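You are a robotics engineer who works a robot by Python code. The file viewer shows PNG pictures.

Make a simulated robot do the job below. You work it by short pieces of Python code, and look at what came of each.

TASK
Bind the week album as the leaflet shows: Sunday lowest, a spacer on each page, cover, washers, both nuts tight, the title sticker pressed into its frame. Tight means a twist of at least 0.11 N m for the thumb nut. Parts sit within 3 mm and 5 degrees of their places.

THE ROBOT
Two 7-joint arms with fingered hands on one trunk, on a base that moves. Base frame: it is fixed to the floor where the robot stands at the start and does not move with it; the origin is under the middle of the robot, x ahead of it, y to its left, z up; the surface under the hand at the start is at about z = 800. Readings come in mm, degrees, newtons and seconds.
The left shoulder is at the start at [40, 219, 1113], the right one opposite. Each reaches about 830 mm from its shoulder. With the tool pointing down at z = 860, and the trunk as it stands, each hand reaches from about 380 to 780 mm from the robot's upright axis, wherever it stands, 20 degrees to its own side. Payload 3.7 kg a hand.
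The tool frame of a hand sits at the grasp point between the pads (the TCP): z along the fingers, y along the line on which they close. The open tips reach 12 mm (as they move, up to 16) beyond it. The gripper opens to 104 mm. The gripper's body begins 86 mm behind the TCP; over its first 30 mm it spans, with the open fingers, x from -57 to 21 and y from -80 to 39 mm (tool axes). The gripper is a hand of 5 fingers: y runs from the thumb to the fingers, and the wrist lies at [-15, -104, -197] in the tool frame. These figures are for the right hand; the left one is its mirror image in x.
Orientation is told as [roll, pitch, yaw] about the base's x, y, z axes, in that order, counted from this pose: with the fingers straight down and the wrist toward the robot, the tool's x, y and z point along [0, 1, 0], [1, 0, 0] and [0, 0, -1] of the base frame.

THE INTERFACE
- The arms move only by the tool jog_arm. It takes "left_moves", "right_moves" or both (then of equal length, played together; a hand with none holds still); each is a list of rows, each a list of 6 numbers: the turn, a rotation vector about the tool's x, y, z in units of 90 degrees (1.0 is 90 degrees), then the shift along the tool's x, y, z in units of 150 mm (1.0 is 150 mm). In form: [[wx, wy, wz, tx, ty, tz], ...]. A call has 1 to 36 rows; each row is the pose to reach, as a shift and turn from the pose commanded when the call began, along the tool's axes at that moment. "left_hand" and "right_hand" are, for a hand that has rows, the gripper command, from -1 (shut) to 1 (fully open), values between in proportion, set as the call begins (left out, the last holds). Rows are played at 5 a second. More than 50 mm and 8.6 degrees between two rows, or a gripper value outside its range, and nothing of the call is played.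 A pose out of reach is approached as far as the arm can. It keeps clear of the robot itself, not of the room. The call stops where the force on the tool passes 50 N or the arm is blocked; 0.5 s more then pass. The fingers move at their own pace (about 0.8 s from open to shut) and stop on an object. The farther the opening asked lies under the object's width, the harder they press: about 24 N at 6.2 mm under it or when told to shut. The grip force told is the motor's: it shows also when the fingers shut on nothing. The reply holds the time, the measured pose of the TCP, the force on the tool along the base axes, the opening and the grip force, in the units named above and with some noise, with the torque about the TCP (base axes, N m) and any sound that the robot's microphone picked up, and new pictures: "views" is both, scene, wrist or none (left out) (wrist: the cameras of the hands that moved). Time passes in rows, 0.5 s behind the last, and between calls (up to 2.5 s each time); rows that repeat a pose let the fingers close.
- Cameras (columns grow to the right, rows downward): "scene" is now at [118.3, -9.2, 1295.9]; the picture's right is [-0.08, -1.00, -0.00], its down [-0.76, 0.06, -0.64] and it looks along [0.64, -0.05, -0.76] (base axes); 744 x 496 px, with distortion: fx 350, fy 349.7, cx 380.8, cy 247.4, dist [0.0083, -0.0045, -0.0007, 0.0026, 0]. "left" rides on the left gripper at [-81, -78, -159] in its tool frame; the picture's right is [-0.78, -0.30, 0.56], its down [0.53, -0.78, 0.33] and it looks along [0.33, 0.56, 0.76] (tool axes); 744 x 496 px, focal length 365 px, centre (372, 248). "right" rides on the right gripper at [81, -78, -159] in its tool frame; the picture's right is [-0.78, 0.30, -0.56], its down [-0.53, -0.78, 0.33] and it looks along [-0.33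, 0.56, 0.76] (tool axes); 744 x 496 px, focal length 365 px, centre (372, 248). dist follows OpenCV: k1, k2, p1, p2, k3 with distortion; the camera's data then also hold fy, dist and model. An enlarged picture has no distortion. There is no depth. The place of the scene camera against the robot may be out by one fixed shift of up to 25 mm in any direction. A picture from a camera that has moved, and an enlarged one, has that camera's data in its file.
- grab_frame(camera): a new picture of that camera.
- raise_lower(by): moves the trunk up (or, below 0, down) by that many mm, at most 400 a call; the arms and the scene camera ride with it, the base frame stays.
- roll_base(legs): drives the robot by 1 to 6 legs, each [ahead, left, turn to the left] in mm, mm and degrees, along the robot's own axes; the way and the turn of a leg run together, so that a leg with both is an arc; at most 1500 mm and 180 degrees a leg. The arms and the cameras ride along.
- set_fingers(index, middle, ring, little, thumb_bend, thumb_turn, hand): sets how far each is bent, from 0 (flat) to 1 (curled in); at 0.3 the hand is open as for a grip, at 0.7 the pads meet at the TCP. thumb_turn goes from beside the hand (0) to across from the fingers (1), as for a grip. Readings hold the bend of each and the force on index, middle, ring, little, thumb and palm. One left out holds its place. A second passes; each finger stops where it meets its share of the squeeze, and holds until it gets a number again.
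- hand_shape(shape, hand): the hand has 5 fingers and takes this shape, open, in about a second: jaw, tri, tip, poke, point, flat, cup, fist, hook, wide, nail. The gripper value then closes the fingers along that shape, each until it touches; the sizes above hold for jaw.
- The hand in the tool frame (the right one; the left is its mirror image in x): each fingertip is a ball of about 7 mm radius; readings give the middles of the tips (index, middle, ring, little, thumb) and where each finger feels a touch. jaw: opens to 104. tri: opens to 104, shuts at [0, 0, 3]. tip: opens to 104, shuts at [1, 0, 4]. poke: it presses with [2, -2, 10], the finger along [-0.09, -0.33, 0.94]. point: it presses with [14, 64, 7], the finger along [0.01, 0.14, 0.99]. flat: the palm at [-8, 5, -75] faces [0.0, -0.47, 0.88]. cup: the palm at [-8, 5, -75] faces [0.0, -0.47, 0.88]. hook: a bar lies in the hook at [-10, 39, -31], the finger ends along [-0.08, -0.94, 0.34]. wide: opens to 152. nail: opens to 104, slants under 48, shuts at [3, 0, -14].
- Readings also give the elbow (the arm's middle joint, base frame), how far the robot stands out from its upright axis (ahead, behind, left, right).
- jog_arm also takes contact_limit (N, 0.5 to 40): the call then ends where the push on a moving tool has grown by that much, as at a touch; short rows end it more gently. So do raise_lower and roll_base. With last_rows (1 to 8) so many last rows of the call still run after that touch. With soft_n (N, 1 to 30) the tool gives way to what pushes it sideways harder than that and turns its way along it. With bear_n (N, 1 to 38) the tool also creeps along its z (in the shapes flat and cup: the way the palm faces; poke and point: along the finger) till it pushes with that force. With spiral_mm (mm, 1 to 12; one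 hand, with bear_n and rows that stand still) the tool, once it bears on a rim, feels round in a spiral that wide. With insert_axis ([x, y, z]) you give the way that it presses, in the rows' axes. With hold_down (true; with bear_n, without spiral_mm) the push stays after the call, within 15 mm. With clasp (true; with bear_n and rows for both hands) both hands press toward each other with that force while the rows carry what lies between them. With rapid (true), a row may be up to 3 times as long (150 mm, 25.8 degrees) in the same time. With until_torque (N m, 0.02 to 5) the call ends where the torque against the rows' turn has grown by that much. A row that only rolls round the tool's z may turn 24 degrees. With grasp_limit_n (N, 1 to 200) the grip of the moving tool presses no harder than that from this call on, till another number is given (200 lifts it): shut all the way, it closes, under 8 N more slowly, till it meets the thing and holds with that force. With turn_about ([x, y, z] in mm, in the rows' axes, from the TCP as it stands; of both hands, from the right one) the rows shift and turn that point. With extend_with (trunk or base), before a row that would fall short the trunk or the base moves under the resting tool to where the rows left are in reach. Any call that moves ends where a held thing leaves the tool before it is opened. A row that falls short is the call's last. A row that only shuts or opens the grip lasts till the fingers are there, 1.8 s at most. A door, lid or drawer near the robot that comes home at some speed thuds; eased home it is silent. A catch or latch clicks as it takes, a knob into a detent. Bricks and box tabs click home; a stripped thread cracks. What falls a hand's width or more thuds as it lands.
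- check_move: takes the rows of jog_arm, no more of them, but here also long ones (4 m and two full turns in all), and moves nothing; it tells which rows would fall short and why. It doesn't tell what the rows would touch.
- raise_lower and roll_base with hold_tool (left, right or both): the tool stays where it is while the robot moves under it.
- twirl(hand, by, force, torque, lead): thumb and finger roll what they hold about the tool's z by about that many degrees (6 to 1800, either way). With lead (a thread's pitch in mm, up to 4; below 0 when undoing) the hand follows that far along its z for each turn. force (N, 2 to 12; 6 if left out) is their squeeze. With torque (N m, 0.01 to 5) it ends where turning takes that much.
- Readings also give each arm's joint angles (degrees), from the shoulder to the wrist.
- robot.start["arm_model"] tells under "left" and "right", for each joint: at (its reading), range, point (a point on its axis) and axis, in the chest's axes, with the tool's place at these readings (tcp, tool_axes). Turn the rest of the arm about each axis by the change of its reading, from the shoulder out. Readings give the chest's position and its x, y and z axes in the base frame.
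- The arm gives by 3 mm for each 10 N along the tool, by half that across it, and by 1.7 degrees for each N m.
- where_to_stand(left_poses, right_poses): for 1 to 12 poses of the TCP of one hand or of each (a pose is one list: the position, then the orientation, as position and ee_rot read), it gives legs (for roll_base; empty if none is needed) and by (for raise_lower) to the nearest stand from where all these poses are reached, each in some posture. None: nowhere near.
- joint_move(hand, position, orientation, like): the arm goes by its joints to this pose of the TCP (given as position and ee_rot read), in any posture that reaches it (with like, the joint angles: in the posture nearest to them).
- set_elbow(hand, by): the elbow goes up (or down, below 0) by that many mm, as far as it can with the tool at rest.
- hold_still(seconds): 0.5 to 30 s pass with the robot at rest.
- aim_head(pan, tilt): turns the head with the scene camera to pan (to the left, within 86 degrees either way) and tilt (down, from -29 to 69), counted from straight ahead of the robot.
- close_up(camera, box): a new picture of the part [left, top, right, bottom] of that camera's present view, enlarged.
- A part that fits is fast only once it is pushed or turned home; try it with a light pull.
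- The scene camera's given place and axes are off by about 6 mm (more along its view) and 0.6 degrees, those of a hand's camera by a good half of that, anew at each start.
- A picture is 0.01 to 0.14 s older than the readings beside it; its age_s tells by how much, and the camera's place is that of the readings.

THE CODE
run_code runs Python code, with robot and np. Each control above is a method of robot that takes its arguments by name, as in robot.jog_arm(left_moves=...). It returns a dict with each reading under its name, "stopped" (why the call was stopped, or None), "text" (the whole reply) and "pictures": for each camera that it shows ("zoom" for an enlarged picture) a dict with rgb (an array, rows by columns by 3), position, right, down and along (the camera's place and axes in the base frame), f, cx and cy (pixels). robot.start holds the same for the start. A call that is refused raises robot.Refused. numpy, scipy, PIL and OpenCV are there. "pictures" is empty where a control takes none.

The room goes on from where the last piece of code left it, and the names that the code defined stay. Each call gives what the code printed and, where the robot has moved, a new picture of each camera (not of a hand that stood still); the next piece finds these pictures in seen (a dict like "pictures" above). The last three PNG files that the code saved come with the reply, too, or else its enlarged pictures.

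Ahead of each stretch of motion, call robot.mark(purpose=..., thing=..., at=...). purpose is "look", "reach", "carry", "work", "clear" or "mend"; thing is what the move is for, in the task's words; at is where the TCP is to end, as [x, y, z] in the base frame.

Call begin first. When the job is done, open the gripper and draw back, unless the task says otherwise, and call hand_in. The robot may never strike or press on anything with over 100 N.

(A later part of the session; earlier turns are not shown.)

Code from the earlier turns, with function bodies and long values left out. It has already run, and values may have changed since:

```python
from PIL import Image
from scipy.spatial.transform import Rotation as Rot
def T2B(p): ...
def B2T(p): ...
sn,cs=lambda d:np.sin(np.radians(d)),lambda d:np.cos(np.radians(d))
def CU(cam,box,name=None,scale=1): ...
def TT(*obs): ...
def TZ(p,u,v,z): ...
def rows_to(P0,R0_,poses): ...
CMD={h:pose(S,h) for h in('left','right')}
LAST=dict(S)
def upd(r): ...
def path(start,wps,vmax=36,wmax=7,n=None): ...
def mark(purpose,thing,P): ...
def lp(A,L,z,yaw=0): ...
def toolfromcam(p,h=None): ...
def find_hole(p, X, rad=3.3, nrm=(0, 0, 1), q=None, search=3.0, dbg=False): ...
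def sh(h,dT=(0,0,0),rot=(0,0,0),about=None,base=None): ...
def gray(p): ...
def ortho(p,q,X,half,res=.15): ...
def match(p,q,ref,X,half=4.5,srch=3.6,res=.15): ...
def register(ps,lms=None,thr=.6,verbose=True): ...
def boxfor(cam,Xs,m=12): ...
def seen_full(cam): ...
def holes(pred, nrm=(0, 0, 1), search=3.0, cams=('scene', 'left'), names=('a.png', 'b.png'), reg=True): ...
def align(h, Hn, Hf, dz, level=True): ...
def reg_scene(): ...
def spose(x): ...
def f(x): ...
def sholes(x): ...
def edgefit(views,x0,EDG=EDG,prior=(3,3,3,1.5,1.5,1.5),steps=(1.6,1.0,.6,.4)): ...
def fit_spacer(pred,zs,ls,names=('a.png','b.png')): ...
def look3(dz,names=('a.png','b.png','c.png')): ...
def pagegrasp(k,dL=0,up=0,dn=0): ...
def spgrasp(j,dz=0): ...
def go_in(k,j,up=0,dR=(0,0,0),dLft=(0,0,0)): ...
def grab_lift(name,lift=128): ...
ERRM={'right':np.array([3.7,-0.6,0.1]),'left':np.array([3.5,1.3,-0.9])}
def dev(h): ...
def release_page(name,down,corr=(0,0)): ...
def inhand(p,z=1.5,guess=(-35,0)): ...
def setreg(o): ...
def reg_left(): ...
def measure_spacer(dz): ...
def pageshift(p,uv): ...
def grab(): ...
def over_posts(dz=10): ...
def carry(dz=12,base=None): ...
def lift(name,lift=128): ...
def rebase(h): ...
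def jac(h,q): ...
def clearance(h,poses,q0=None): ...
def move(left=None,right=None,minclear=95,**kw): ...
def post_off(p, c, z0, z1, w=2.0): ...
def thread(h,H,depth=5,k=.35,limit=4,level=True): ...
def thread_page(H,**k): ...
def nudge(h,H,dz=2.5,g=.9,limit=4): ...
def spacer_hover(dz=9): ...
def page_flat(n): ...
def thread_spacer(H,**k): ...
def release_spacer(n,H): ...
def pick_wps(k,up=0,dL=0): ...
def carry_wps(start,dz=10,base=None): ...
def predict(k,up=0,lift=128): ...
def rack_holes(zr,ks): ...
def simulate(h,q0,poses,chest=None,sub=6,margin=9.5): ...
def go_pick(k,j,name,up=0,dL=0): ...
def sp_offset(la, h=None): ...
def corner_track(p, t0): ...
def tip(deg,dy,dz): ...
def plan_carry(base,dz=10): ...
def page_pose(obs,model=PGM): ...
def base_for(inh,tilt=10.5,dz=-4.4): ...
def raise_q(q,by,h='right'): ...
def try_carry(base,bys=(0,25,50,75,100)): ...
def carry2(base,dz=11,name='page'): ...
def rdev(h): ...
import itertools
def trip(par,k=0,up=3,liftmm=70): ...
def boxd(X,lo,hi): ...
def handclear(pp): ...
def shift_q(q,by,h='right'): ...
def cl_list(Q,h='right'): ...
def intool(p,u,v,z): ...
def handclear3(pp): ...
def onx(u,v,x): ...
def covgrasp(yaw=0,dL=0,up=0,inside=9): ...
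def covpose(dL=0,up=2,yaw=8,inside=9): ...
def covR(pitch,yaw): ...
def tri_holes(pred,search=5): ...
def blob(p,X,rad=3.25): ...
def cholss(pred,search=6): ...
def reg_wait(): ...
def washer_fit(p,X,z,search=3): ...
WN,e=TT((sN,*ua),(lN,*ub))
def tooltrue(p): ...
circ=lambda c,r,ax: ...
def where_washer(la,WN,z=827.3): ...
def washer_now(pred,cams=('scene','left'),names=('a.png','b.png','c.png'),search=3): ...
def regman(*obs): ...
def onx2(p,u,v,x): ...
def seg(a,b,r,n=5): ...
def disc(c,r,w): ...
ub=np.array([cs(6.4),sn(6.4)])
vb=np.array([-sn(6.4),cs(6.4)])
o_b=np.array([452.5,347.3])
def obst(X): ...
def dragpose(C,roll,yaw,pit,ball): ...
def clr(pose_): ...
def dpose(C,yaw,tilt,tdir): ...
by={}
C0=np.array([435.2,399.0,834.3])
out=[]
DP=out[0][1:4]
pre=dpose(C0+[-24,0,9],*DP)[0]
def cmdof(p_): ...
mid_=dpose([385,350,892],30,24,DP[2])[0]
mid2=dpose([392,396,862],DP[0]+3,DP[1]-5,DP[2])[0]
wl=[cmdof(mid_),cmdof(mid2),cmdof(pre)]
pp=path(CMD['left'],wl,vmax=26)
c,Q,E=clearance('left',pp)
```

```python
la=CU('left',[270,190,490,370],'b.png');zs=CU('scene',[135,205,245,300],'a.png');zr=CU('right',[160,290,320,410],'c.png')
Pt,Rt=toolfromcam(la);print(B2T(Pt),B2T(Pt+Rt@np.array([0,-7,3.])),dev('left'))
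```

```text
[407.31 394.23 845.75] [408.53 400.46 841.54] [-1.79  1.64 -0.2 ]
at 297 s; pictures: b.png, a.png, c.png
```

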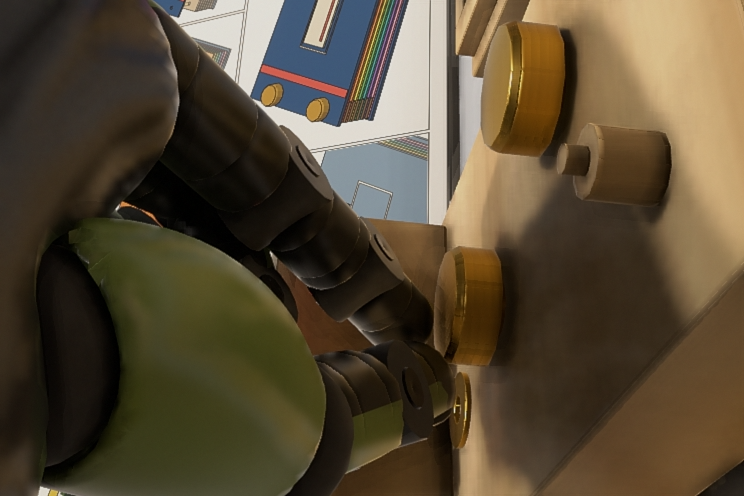

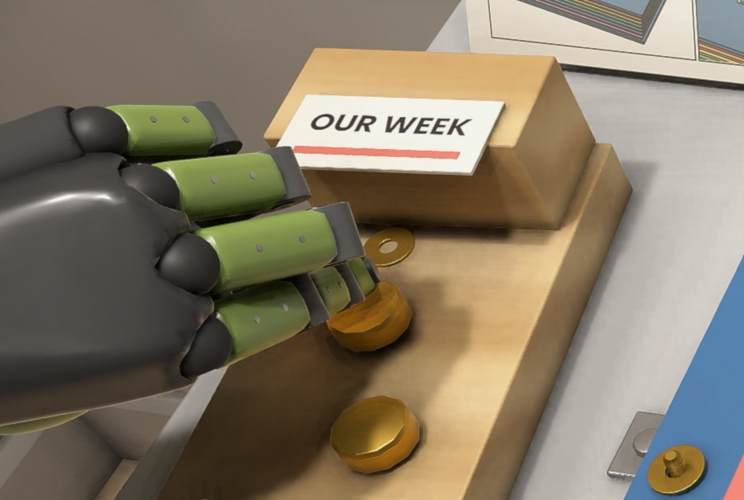

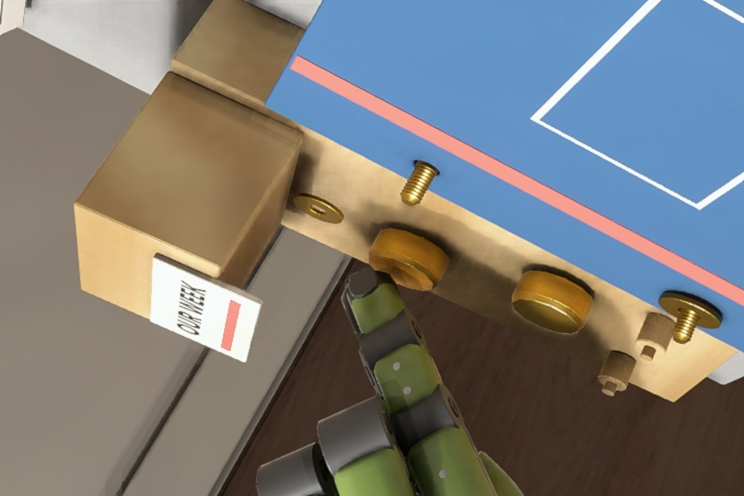

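```python
regman((zr,'PN',682,339),(zr,'PF',411,202),(zr,'fBL',700,210),(zr,'fTL',530,119))
def nut_fit(p,X,search=6,rad=10.8):
    uv,s=find_hole(p,T2B(X),rad,T2B([0,0,1.]),search=search);return uv,s
print(TZ(zs,371,305,837),TZ(zs,376,424,837),TZ(zs,389,247,827.3))
print(TT((zs,371,305),(la,447,306)),TT((zs,376,424),(la,497,86)),TT((zs,389,247),(la,457,410)))
print(TT((zs,371,305),(zr,404,273)),TT((zs,376,424),(zr,549,315)))
```

```text
right reg [ 2.11 -0.88  0.54 -0.32 -0.38  0.2 ] [1.9 0.8 1.8 1.2]
[407.32 384.76 837.  ] [366.36 361.19 837.  ] [436.56 398.51 827.3 ]
(array([408.04, 385.6 , 835.37]), array([0.39, 0.39])) (array([366.33, 361.31, 835.75]), array([0.8, 0.8])) (array([436.25, 398.05, 827.22]), array([0.44, 0.44]))
(array([407.35, 384.3 , 838.35]), array([0.79, 0.79])) (array([366.54, 361.04, 837.86]), array([0.61, 0.61]))
at 297 s; pictures: none, as the robot has not moved
```

```python
mark('mend','washer',CMD['left'][0])
r=upd(robot.set_fingers(index=0.1,hand='left'));print(r['left_fingertips'],r['left_bend'],r['left_finger forces'],r['left_touch'],B2T(r['left_position']))
la=CU('left',[270,150,520,370],'b.png');zs=CU('scene',[135,205,245,300],'a.png');zr=CU('right',[160,290,320,410],'c.png')
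```

```text
[[-4.0, 8.9, 5.8], [8.2, -3.9, -48.6], [24.5, -6.7, -57.5], [35.4, -8.1, -62.8], [-0.6, -2.8, 0.9]] [0.64, 0.94, 0.96, 0.97, 0.72, 1.0] [1.2, 0.0, 0.0, 0.0, 0.0, 0.0] [[-5.3, 5.0, 7.0], None, None, None, None] [408.11 394.38 847.6 ]
at 298 s; pictures: scene, b.png, a.png, c.png
```

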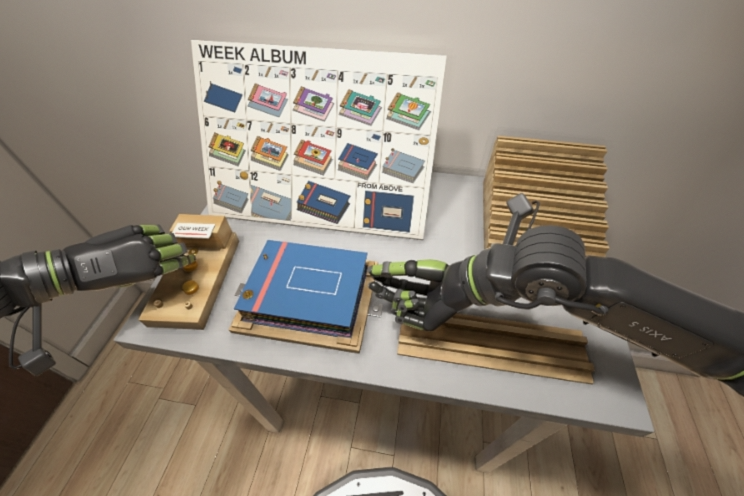

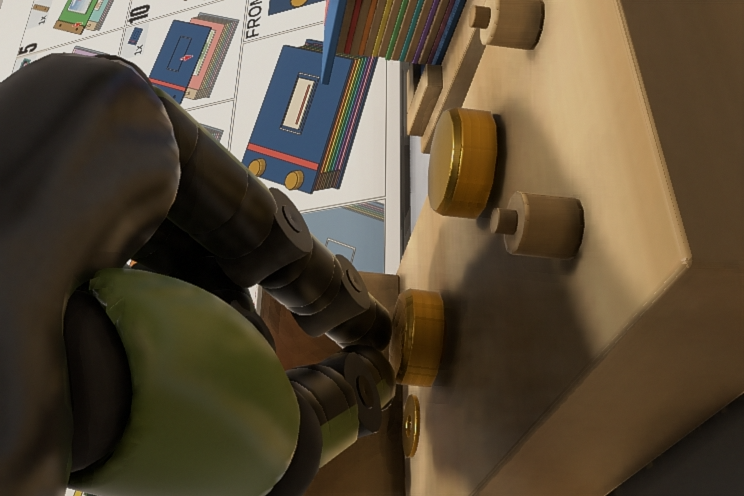

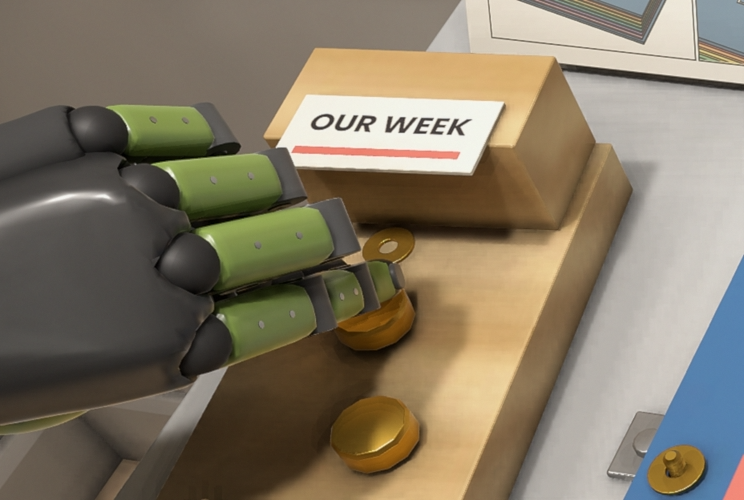

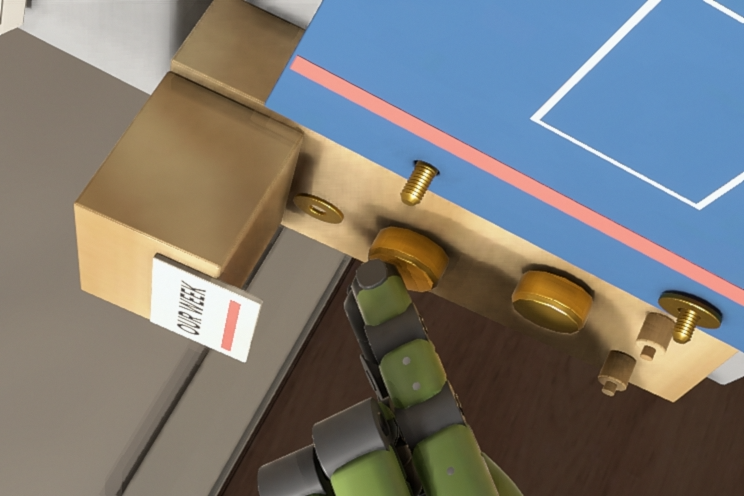

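```python
r=move(left=[sh('left',(1,1,3)),sh('left',(2,2,7))],raw=True,views='none');print(r['left_bend'])
if r['left_bend'][0]>.3:
    r=upd(robot.set_fingers(index=0.1,hand='left'));print(r['left_fingertips'],r['left_bend'],r['left_finger forces'],r['left_touch'],B2T(r['left_position']))
la=CU('left',[270,150,520,370],'b.png');zs=CU('scene',[135,205,245,300],'a.png');zr=CU('right',[160,290,320,410],'c.png')
```

```text
t 299.4 stopped None chest [0.8, 1.4, 1109.1]
left T [411.24 394.21 853.4 ] err [ 2.74  0.75 -2.  ] [-0.34 -0.44 -0.18] F [-0.29  0.75 -0.2 ] M [0.01 0.01 0.01] gap 9.7 gf 0.0 [0.0, 0.1, 0.0, 0.1, 0.1, 0.0]
   q [30.9, 75.0, -48.3, 98.5, 151.3, -36.0, -134.5] elb [ -28.  533. 1034.] tips [[-6.6, 21.8, 8.4], [8.2, -3.9, -48.6], [24.5, -6.7, -57.5], [35.4, -8.1, -62.8], [-0.8, -1.6, 1.5]]
[0.54, 0.94, 0.96, 0.97, 0.73, 1.0]
Traceback (most recent call last):
  File "code208", line 3, in <module>
    r=upd(robot.set_fingers(index=0.1,hand='left'));print(r['left_fingertips'],r['left_bend'],r['left_finger forces'],r['left_touch'],B2T(r['left_position']))
                                                                                                                      ~^^^^^^^^^^^^^^
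KeyError: 'left_touch'
at 301 s; pictures: scene, left
```

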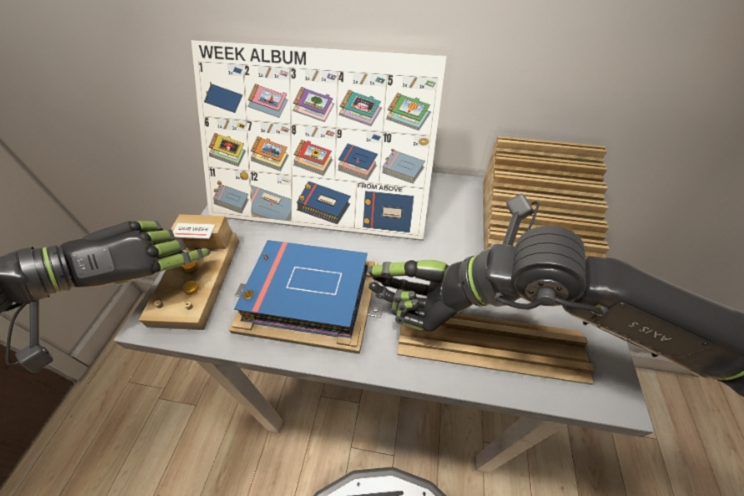

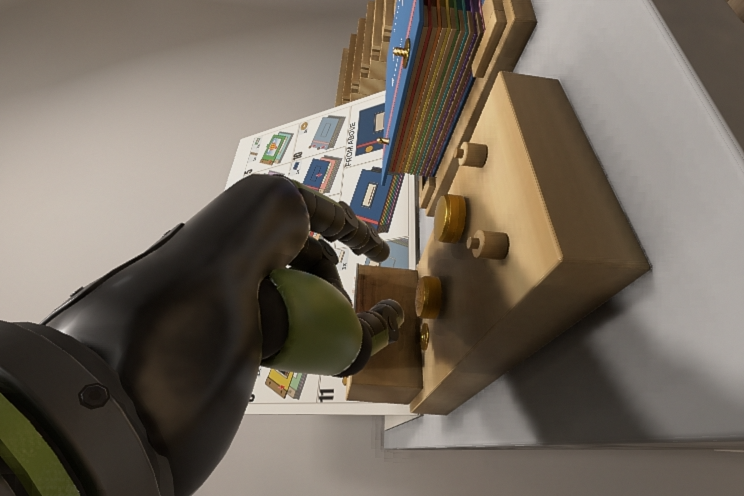

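```python
print(LAST['left_fingertips'],LAST['left_bend'],LAST['left_finger forces'])
reg_scene();la=CU('left',[270,150,520,370],'b.png');zs=CU('scene',[135,205,245,300],'a.png');zr=CU('right',[160,290,320,410],'c.png')
```

```text
[[-6.4, 41.2, 6.4], [8.2, -3.9, -48.6], [24.5, -6.7, -57.5], [35.4, -8.1, -62.8], [-0.8, -1.6, 1.5]] [0.42, 0.94, 0.96, 0.97, 0.74, 1.0] [0.0, 0.0, 0.0, 0.0, 0.0, 0.1]
scene reg [ 0.02  0.07 -0.01 -0.01  0.   -0.  ] {'c1': 0.4, 'c2': 0.1, 'c3': 0.1, 'jNL': 0.1}
at 301 s; pictures: b.png, a.png, c.png
```

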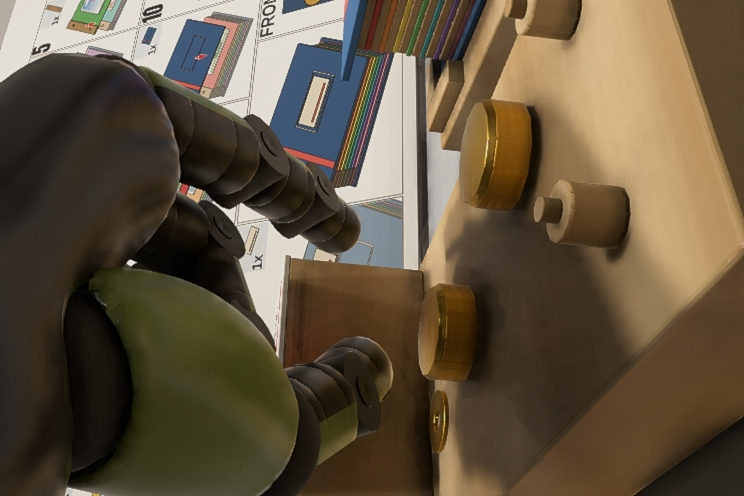

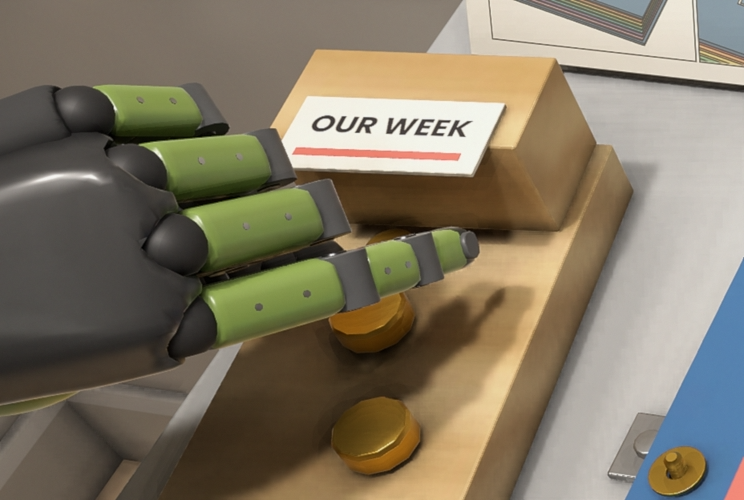

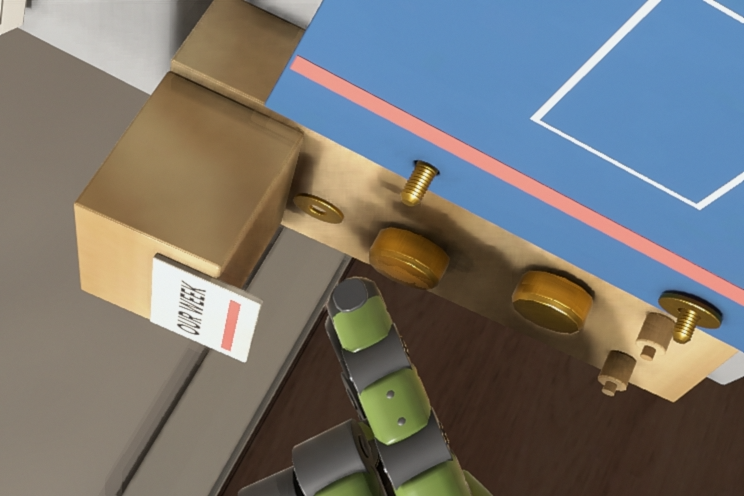

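```python
NF=np.array(TT((zs,374,307),(la,433,331))[0]);NN=np.array(TT((zs,377,425),(la,478,152))[0]);print(NF,NN,TZ(zs,374,307,837))
NF[:2]=(NF[:2]+np.array(TZ(zs,374,307,837))[:2])/2
TB=np.array([-.8,-1.6,1.5])
def model(idx):
    d=np.array(idx,float)-[-6,30,-80];d/=np.linalg.norm(d)
    M=seg(idx,np.array(idx)-22*d+[0,3,0],7.5)+seg(np.array(idx)-22*d+[0,3,0],(-6,30,-80),9.5,7)\
 +seg((-.6,-6,-3),(0,-19,-16),8)+seg((0,-19,-16),(0,-41,-47),9)+seg((0,-41,-47),(0,-50,-85),15)+disc((0,-19,-16),9,9)\
 +disc((11,5,-33),8,8)+disc((12,32,-33),10,9)+seg((11,5,-33),(12,32,-33),8)+disc((29,-3,-40),8,8)+disc((30,19,-34),10,9)+disc((44,12,-45),10,9)+disc((38,-7,-47),8,8)\
 +seg((12,32,-33),(14,30,-85),9)+seg((44,12,-45),(48,22,-85),9)+[(np.array([x,y,-95.]),10) for x in(-12,48) for y in(-70,30)]+[(TB,0)]
    return np.array([m[0] for m in M]),np.array([m[1] for m in M],float)
def obst(X):
    Y=np.c_[(X[:,:2]-o_b)@ub,(X[:,:2]-o_b)@vb,X[:,2]]
    bd=lambda lo,hi:np.linalg.norm(np.maximum(np.maximum(np.array(lo)-Y,Y-np.array(hi)),0),axis=1)
    nut=lambda c,r,z:np.hypot(np.maximum(np.linalg.norm(X[:,:2]-c,axis=1)-r,0),np.maximum(X[:,2]-z,0))
    return {'block':bd([0,0,800],[40,80,867.5]),'sticker':bd([-13.2,7.5,867],[17,72.5,870]),'nut':np.minimum(nut(NF[:2],12.3,837),nut(NN[:2],12.3,837)),'peg':np.minimum(nut([331,397],6,838),nut([336,351],6,838)),'top':X[:,2]-826.3}
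Rd=CMD['left'][1]
def thumb_at(C,R=None): R=Rd if R is None else R;return (T2B(C)-R@TB,R)
for idx in ((-6.4,45,6),(-9,70,-2),(-12,90,-15)):
    TC,TRd=model(idx);print(idx,clr(thumb_at([435.5,399,834.8])),clr(thumb_at([435.5,399,839])))
for C in ([430,402,834.8],[422,408,834.8],[410,412,834.8],[395,411,834.8],[380,406,834.8],[368,403,834.8]): print(C,clr(thumb_at(C)),round(np.linalg.norm(np.array(C[:2])-NF[:2])-20.3,1))
Pt,Rt=toolfromcam(la);print('thumb now',B2T(Pt+Rt@TB),B2T(CMD['left'][0]+Rd@TB))
print('washer in tool',Rt.T@(T2B([436.7,398.5,827.3])-Pt),TZ(la,438,421,827.3))
```

```text
[408.61 385.7  834.32] [367.02 362.14 834.57] [407.05 383.78 837.  ]
(-6.4, 45, 6) {'block': 2.1, 'sticker': 3.5, 'nut': 10.1, 'peg': 54.4, 'top': 2.2} {'block': 2.1, 'sticker': 4.1, 'nut': 10.5, 'peg': 56.2, 'top': 6.4}
(-9, 70, -2) {'block': 6.5, 'sticker': 3.5, 'nut': 10.1, 'peg': 54.4, 'top': 2.2} {'block': 6.5, 'sticker': 4.7, 'nut': 10.5, 'peg': 56.2, 'top': 6.4}
(-12, 90, -15) {'block': 6.5, 'sticker': 3.5, 'nut': 10.1, 'peg': 54.4, 'top': 2.2} {'block': 6.5, 'sticker': 4.7, 'nut': 10.5, 'peg': 56.2, 'top': 6.4}
[430, 402, 834.8] {'block': 11.6, 'sticker': 6.3, 'nut': 8.2, 'peg': 53.2, 'top': 2.2} 7.8
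[422, 408, 834.8] {'block': 18.9, 'sticker': 11.5, 'nut': 9.5, 'peg': 53.0, 'top': 2.2} 6.9
[410, 412, 834.8] {'block': 30.4, 'sticker': 19.6, 'nut': 11.7, 'peg': 46.7, 'top': 2.2} 7.0
[395, 411, 834.8] {'block': 45.0, 'sticker': 31.9, 'nut': 14.9, 'peg': 38.8, 'top': 2.2} 8.9
[380, 406, 834.8] {'block': 59.6, 'sticker': 46.3, 'nut': 20.7, 'peg': 26.0, 'top': 2.2} 14.7
[368, 403, 834.8] {'block': 71.4, 'sticker': 58.0, 'nut': 25.3, 'peg': 15.1, 'top': 2.2} 23.5
thumb now [410.7  397.72 850.5 ] [408.86 394.53 853.36]
washer in tool [ 0.21 -6.07 36.05] [433.07 400.17 827.3 ]
at 301 s; pictures: none, as the robot has not moved
```

```python
cur=B2T(Pt+Rt@TB);d=np.array([432.5,400.5,840])-cur
mark('reach','washer',sh('left',d)[0])
r=move(left=[sh('left',d*[.45,.8,.75]),sh('left',d)],vmax=5,contact_limit=2,grasp_limit_n=30,views='both')
la=CU('left',[300,230,500,380],'b.png');zs=CU('scene',[135,205,245,300],'a.png');zr=CU('right',[160,290,320,410],'c.png')
Pt,Rt=toolfromcam(la);TB=np.array(LAST['left_fingertips'][4]);print('thumb now',B2T(Pt+Rt@TB),dev('left'))
```

```text
t 302.4 stopped None chest [0.2, 0.9, 1111.0]
left T [433.29 396.19 842.9 ] err [ 3.   -0.05 -2.  ] [-0.25 -0.33 -0.51] F [ 0.09 -0.39 -0.1 ] M [-0.02  0.01 -0.01] gap 73.4 gf 0.1 [0.1, 0.1, 0.0, 0.0, 0.0, 0.0]
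   q [32.2, 69.6, -47.0, 93.3, 145.6, -38.3, -131.1] elb [  -7.  526. 1009.] tips [[-10.1, 85.6, -13.5], [8.2, -3.9, -48.6], [24.5, -6.7, -57.5], [35.4, -8.1, -62.8], [-0.8, -1.6, 1.5]]
thumb now [433.38 399.58 840.83] [-0.5  -1.35 -1.1 ]
at 302 s; pictures: scene, left, b.png, a.png, c.png
```

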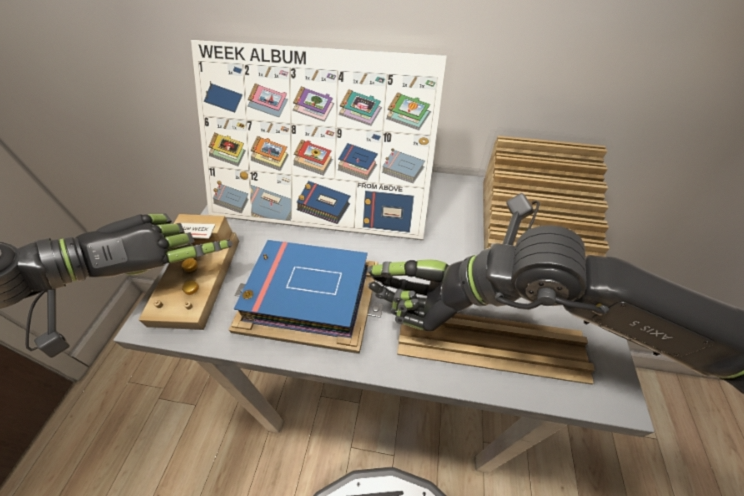

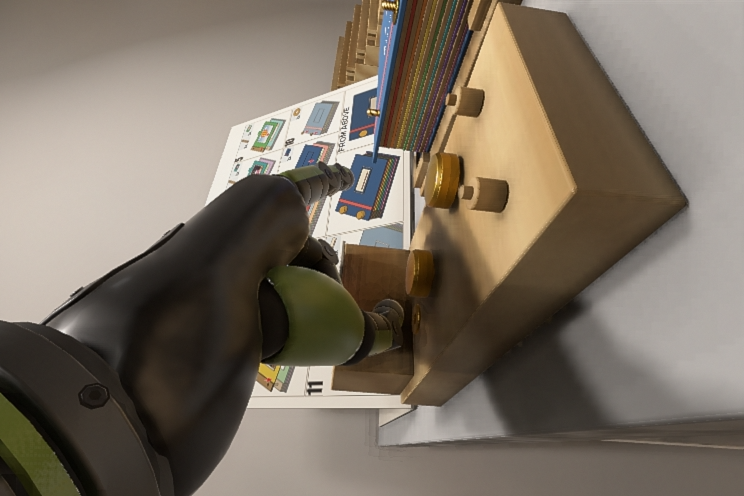

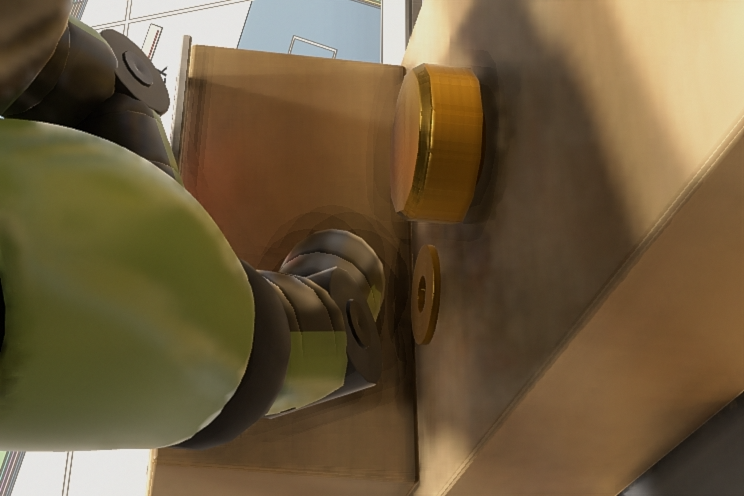

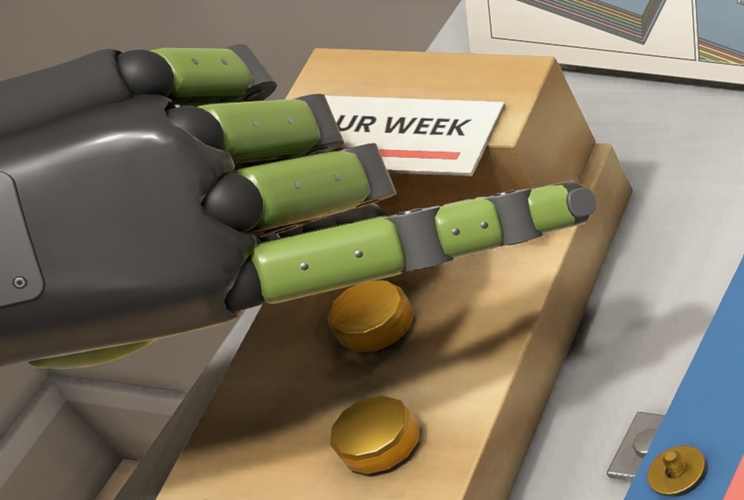

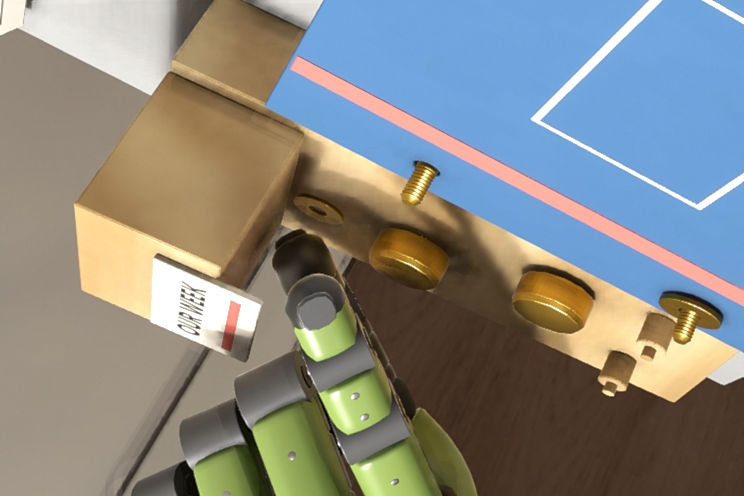

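```python
ax=(CMD['left'][1].T@np.array([0,0,-1.])).round(4).tolist();print(ax)
mark('work','washer',sh('left',(0,1.5,-6))[0])
try:
    r=move(left=[sh('left',(0,1,-1.5)),sh('left',(0,1.5,-3))]+[sh('left',(0,1.5,-3.5))]*5,raw=True,bear_n=2.5,insert_axis=ax,views='none');print(r['left_mean force'])
except robot.Refused as e: print('refused',e)
la=CU('left',[300,230,500,380],'b.png');zr=CU('right',[160,290,320,410],'c.png')
Pt,Rt=toolfromcam(la);print('thumb now',B2T(Pt+Rt@np.array(LAST['left_fingertips'][4])))
if LAST.get('left_touch') and LAST['left_touch'][4]: print('touch',B2T(Pt+Rt@np.array(LAST['left_touch'][4])))
```

```text
[-0.684, -0.319, 0.6561]
t 304.2 stopped None chest [-0.1, 0.8, 1111.0]
left T [434.3  397.98 835.4 ] err [0. 0. 0.] [0. 0. 0.] F [-0.02  0.51  1.9 ] M [-0.01 -0.04  0.03] gap 72.2 gf 1.1 [0.1, 0.0, 0.0, 0.0, 2.1, 0.0]
   q [31.1, 68.7, -46.5, 92.1, 145.9, -38.6, -132.6] elb [  -3.  523. 1008.] tips [[-10.1, 85.6, -13.5], [8.2, -3.9, -48.6], [24.5, -6.7, -57.5], [35.4, -8.1, -62.8], [-0.2, 0.3, -0.4]]
  >> left_touch: [-, -, -, -, [-2.9, -4.2, 7.7]]
STOP: None
[-0.4, 0.25, 1.2]
thumb now [432.86 398.77 833.67]
touch [436.56 401.17 825.08]
at 304 s; pictures: scene, left, b.png, c.png
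```

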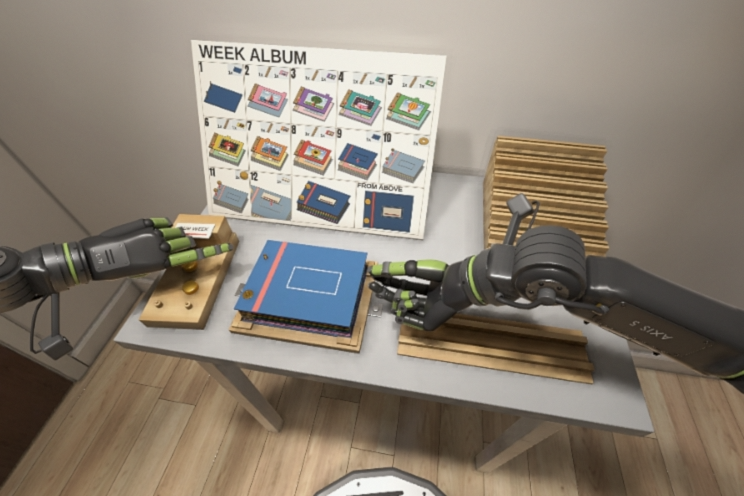

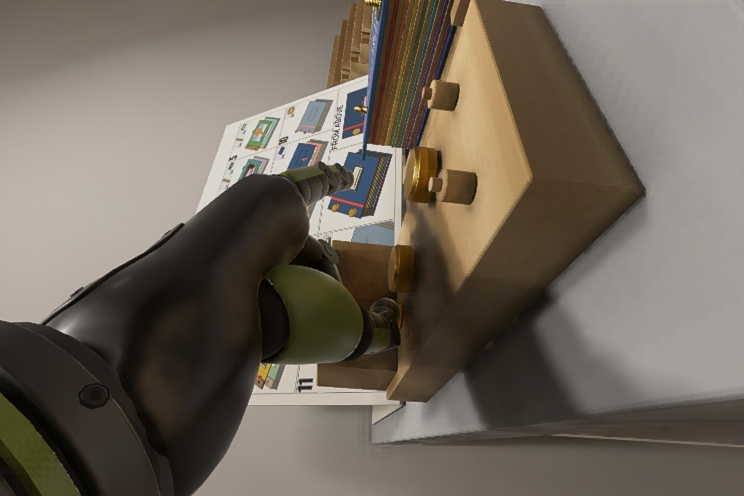

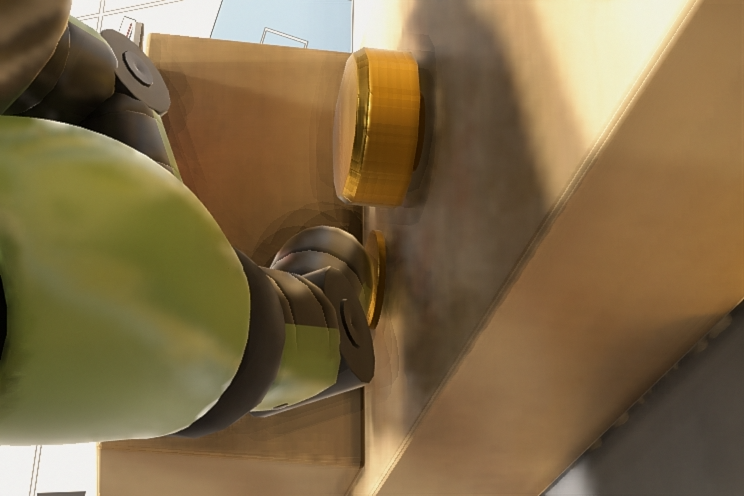

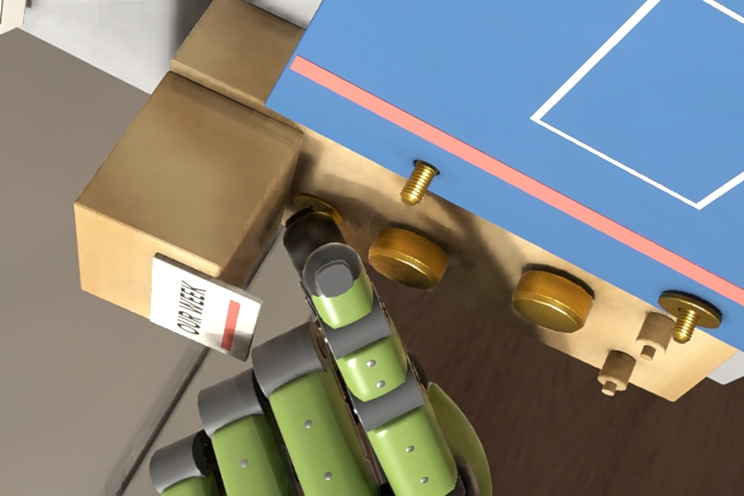

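```python
mark('work','washer',sh('left',(-66,4,0))[0])
r=move(left=[sh('left',(-2*i,1.15*i,0)) for i in range(1,8)],raw=True,bear_n=2.5,insert_axis=ax,views='none');print(r['left_mean force'] if 'left_mean force' in r else '')
la=CU('left',[300,230,500,380],'b.png');zr=CU('right',[220,300,330,380],'c.png');zs=CU('scene',[135,205,245,300],'a.png')
Pt,Rt=toolfromcam(la);print('thumb now',B2T(Pt+Rt@np.array(LAST['left_fingertips'][4])))
if LAST.get('left_touch') and LAST['left_touch'][4]: print('touch',B2T(Pt+Rt@np.array(LAST['left_touch'][4])))
```

```text
t 305.9 stopped None chest [-0.1, 0.8, 1111.0]
left T [418.24 406.42 833.2 ] err [0. 0. 0.] [0. 0. 0.] F [ 0.6  -0.78  1.2 ] M [ 0.02 -0.03  0.  ] gap 71.8 gf 0.9 [0.1, 0.1, 0.1, 0.0, 2.1, 0.1]
   q [27.7, 71.0, -44.3, 93.0, 148.7, -39.4, -135.3] elb [ -17.  527. 1015.] tips [[-10.1, 85.6, -13.5], [8.2, -3.9, -48.6], [24.5, -6.7, -57.5], [35.4, -8.1, -62.8], [1.2, 1.3, -0.8]]
  >> left_touch: [-, -, -, -, [-2.5, -1.8, 7.7]]
STOP: None

thumb now [418.67 407.46 834.25]
touch [422.24 408.18 825.18]
at 306 s; pictures: scene, left, b.png, c.png, a.png
```

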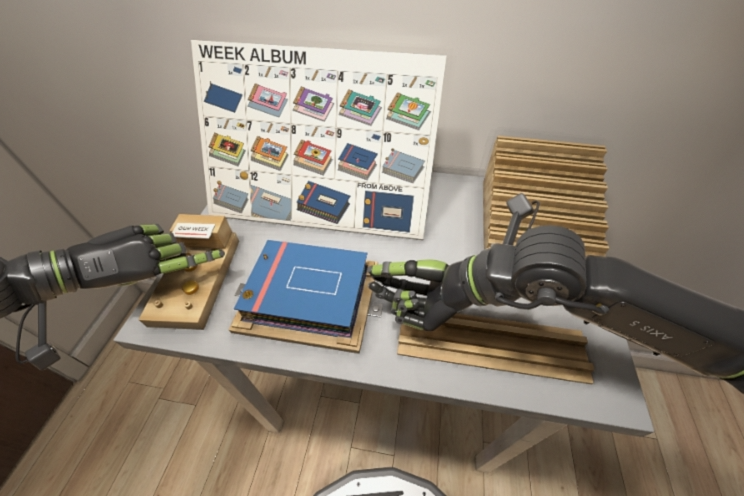

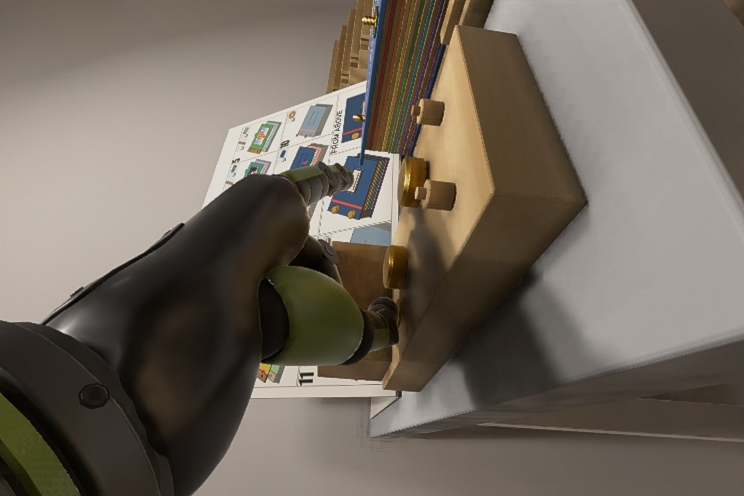

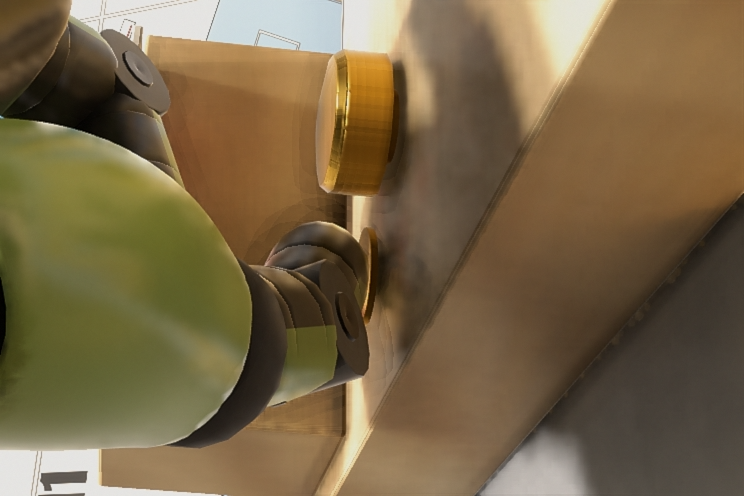

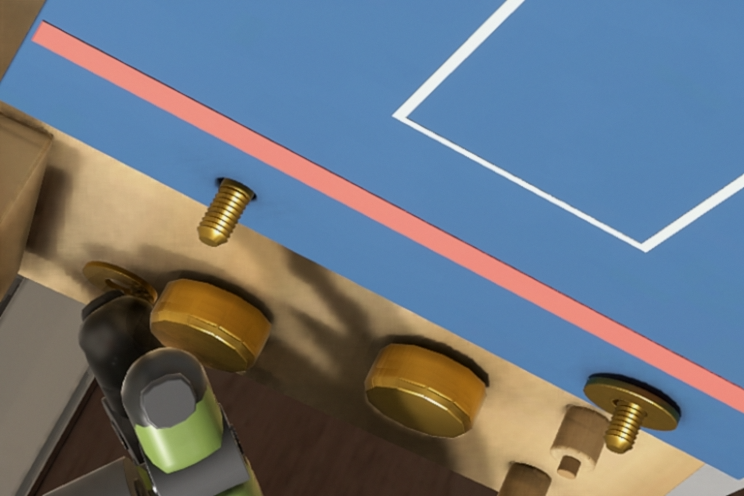

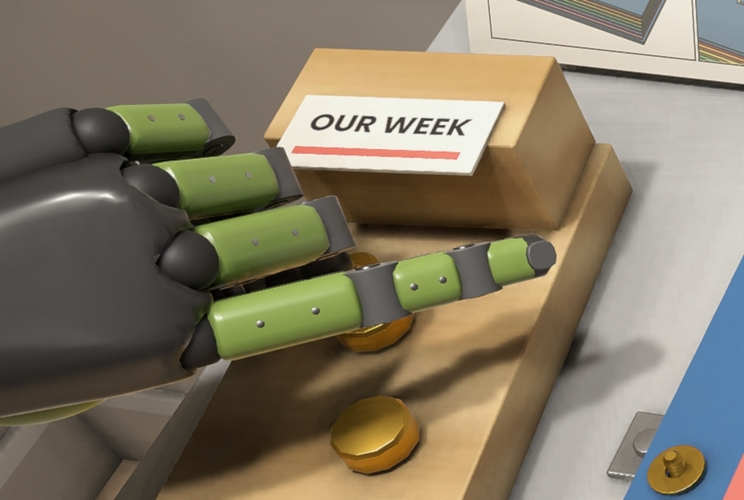

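```python
import inspect
robot_sc=upd(robot.grab_frame(camera='scene'));Image.fromarray(robot_sc['pictures']['scene']['rgb']).resize((1488,992)).save('sc.png')
a=CU('scene',boxfor('scene',[T2B([340,430,826]),T2B([460,340,826]),T2B([340,340,826]),T2B([460,430,860])],10),'a.png',1.5)
r=upd(robot.grab_frame(camera='left'));Image.fromarray(r['pictures']['left']['rgb']).resize((1488,992)).save('l.png')
print(B2T(CMD['left'][0]),ax,WN if 'WN' in globals() else None,NF,NN)
```

```text
[414.74 405.12 834.1 ] [-0.684, -0.319, 0.6561] [359.17 403.41 827.14] [407.83 384.74 834.32] [367.02 362.14 834.57]
at 306 s; pictures: sc.png, a.png, l.png
```

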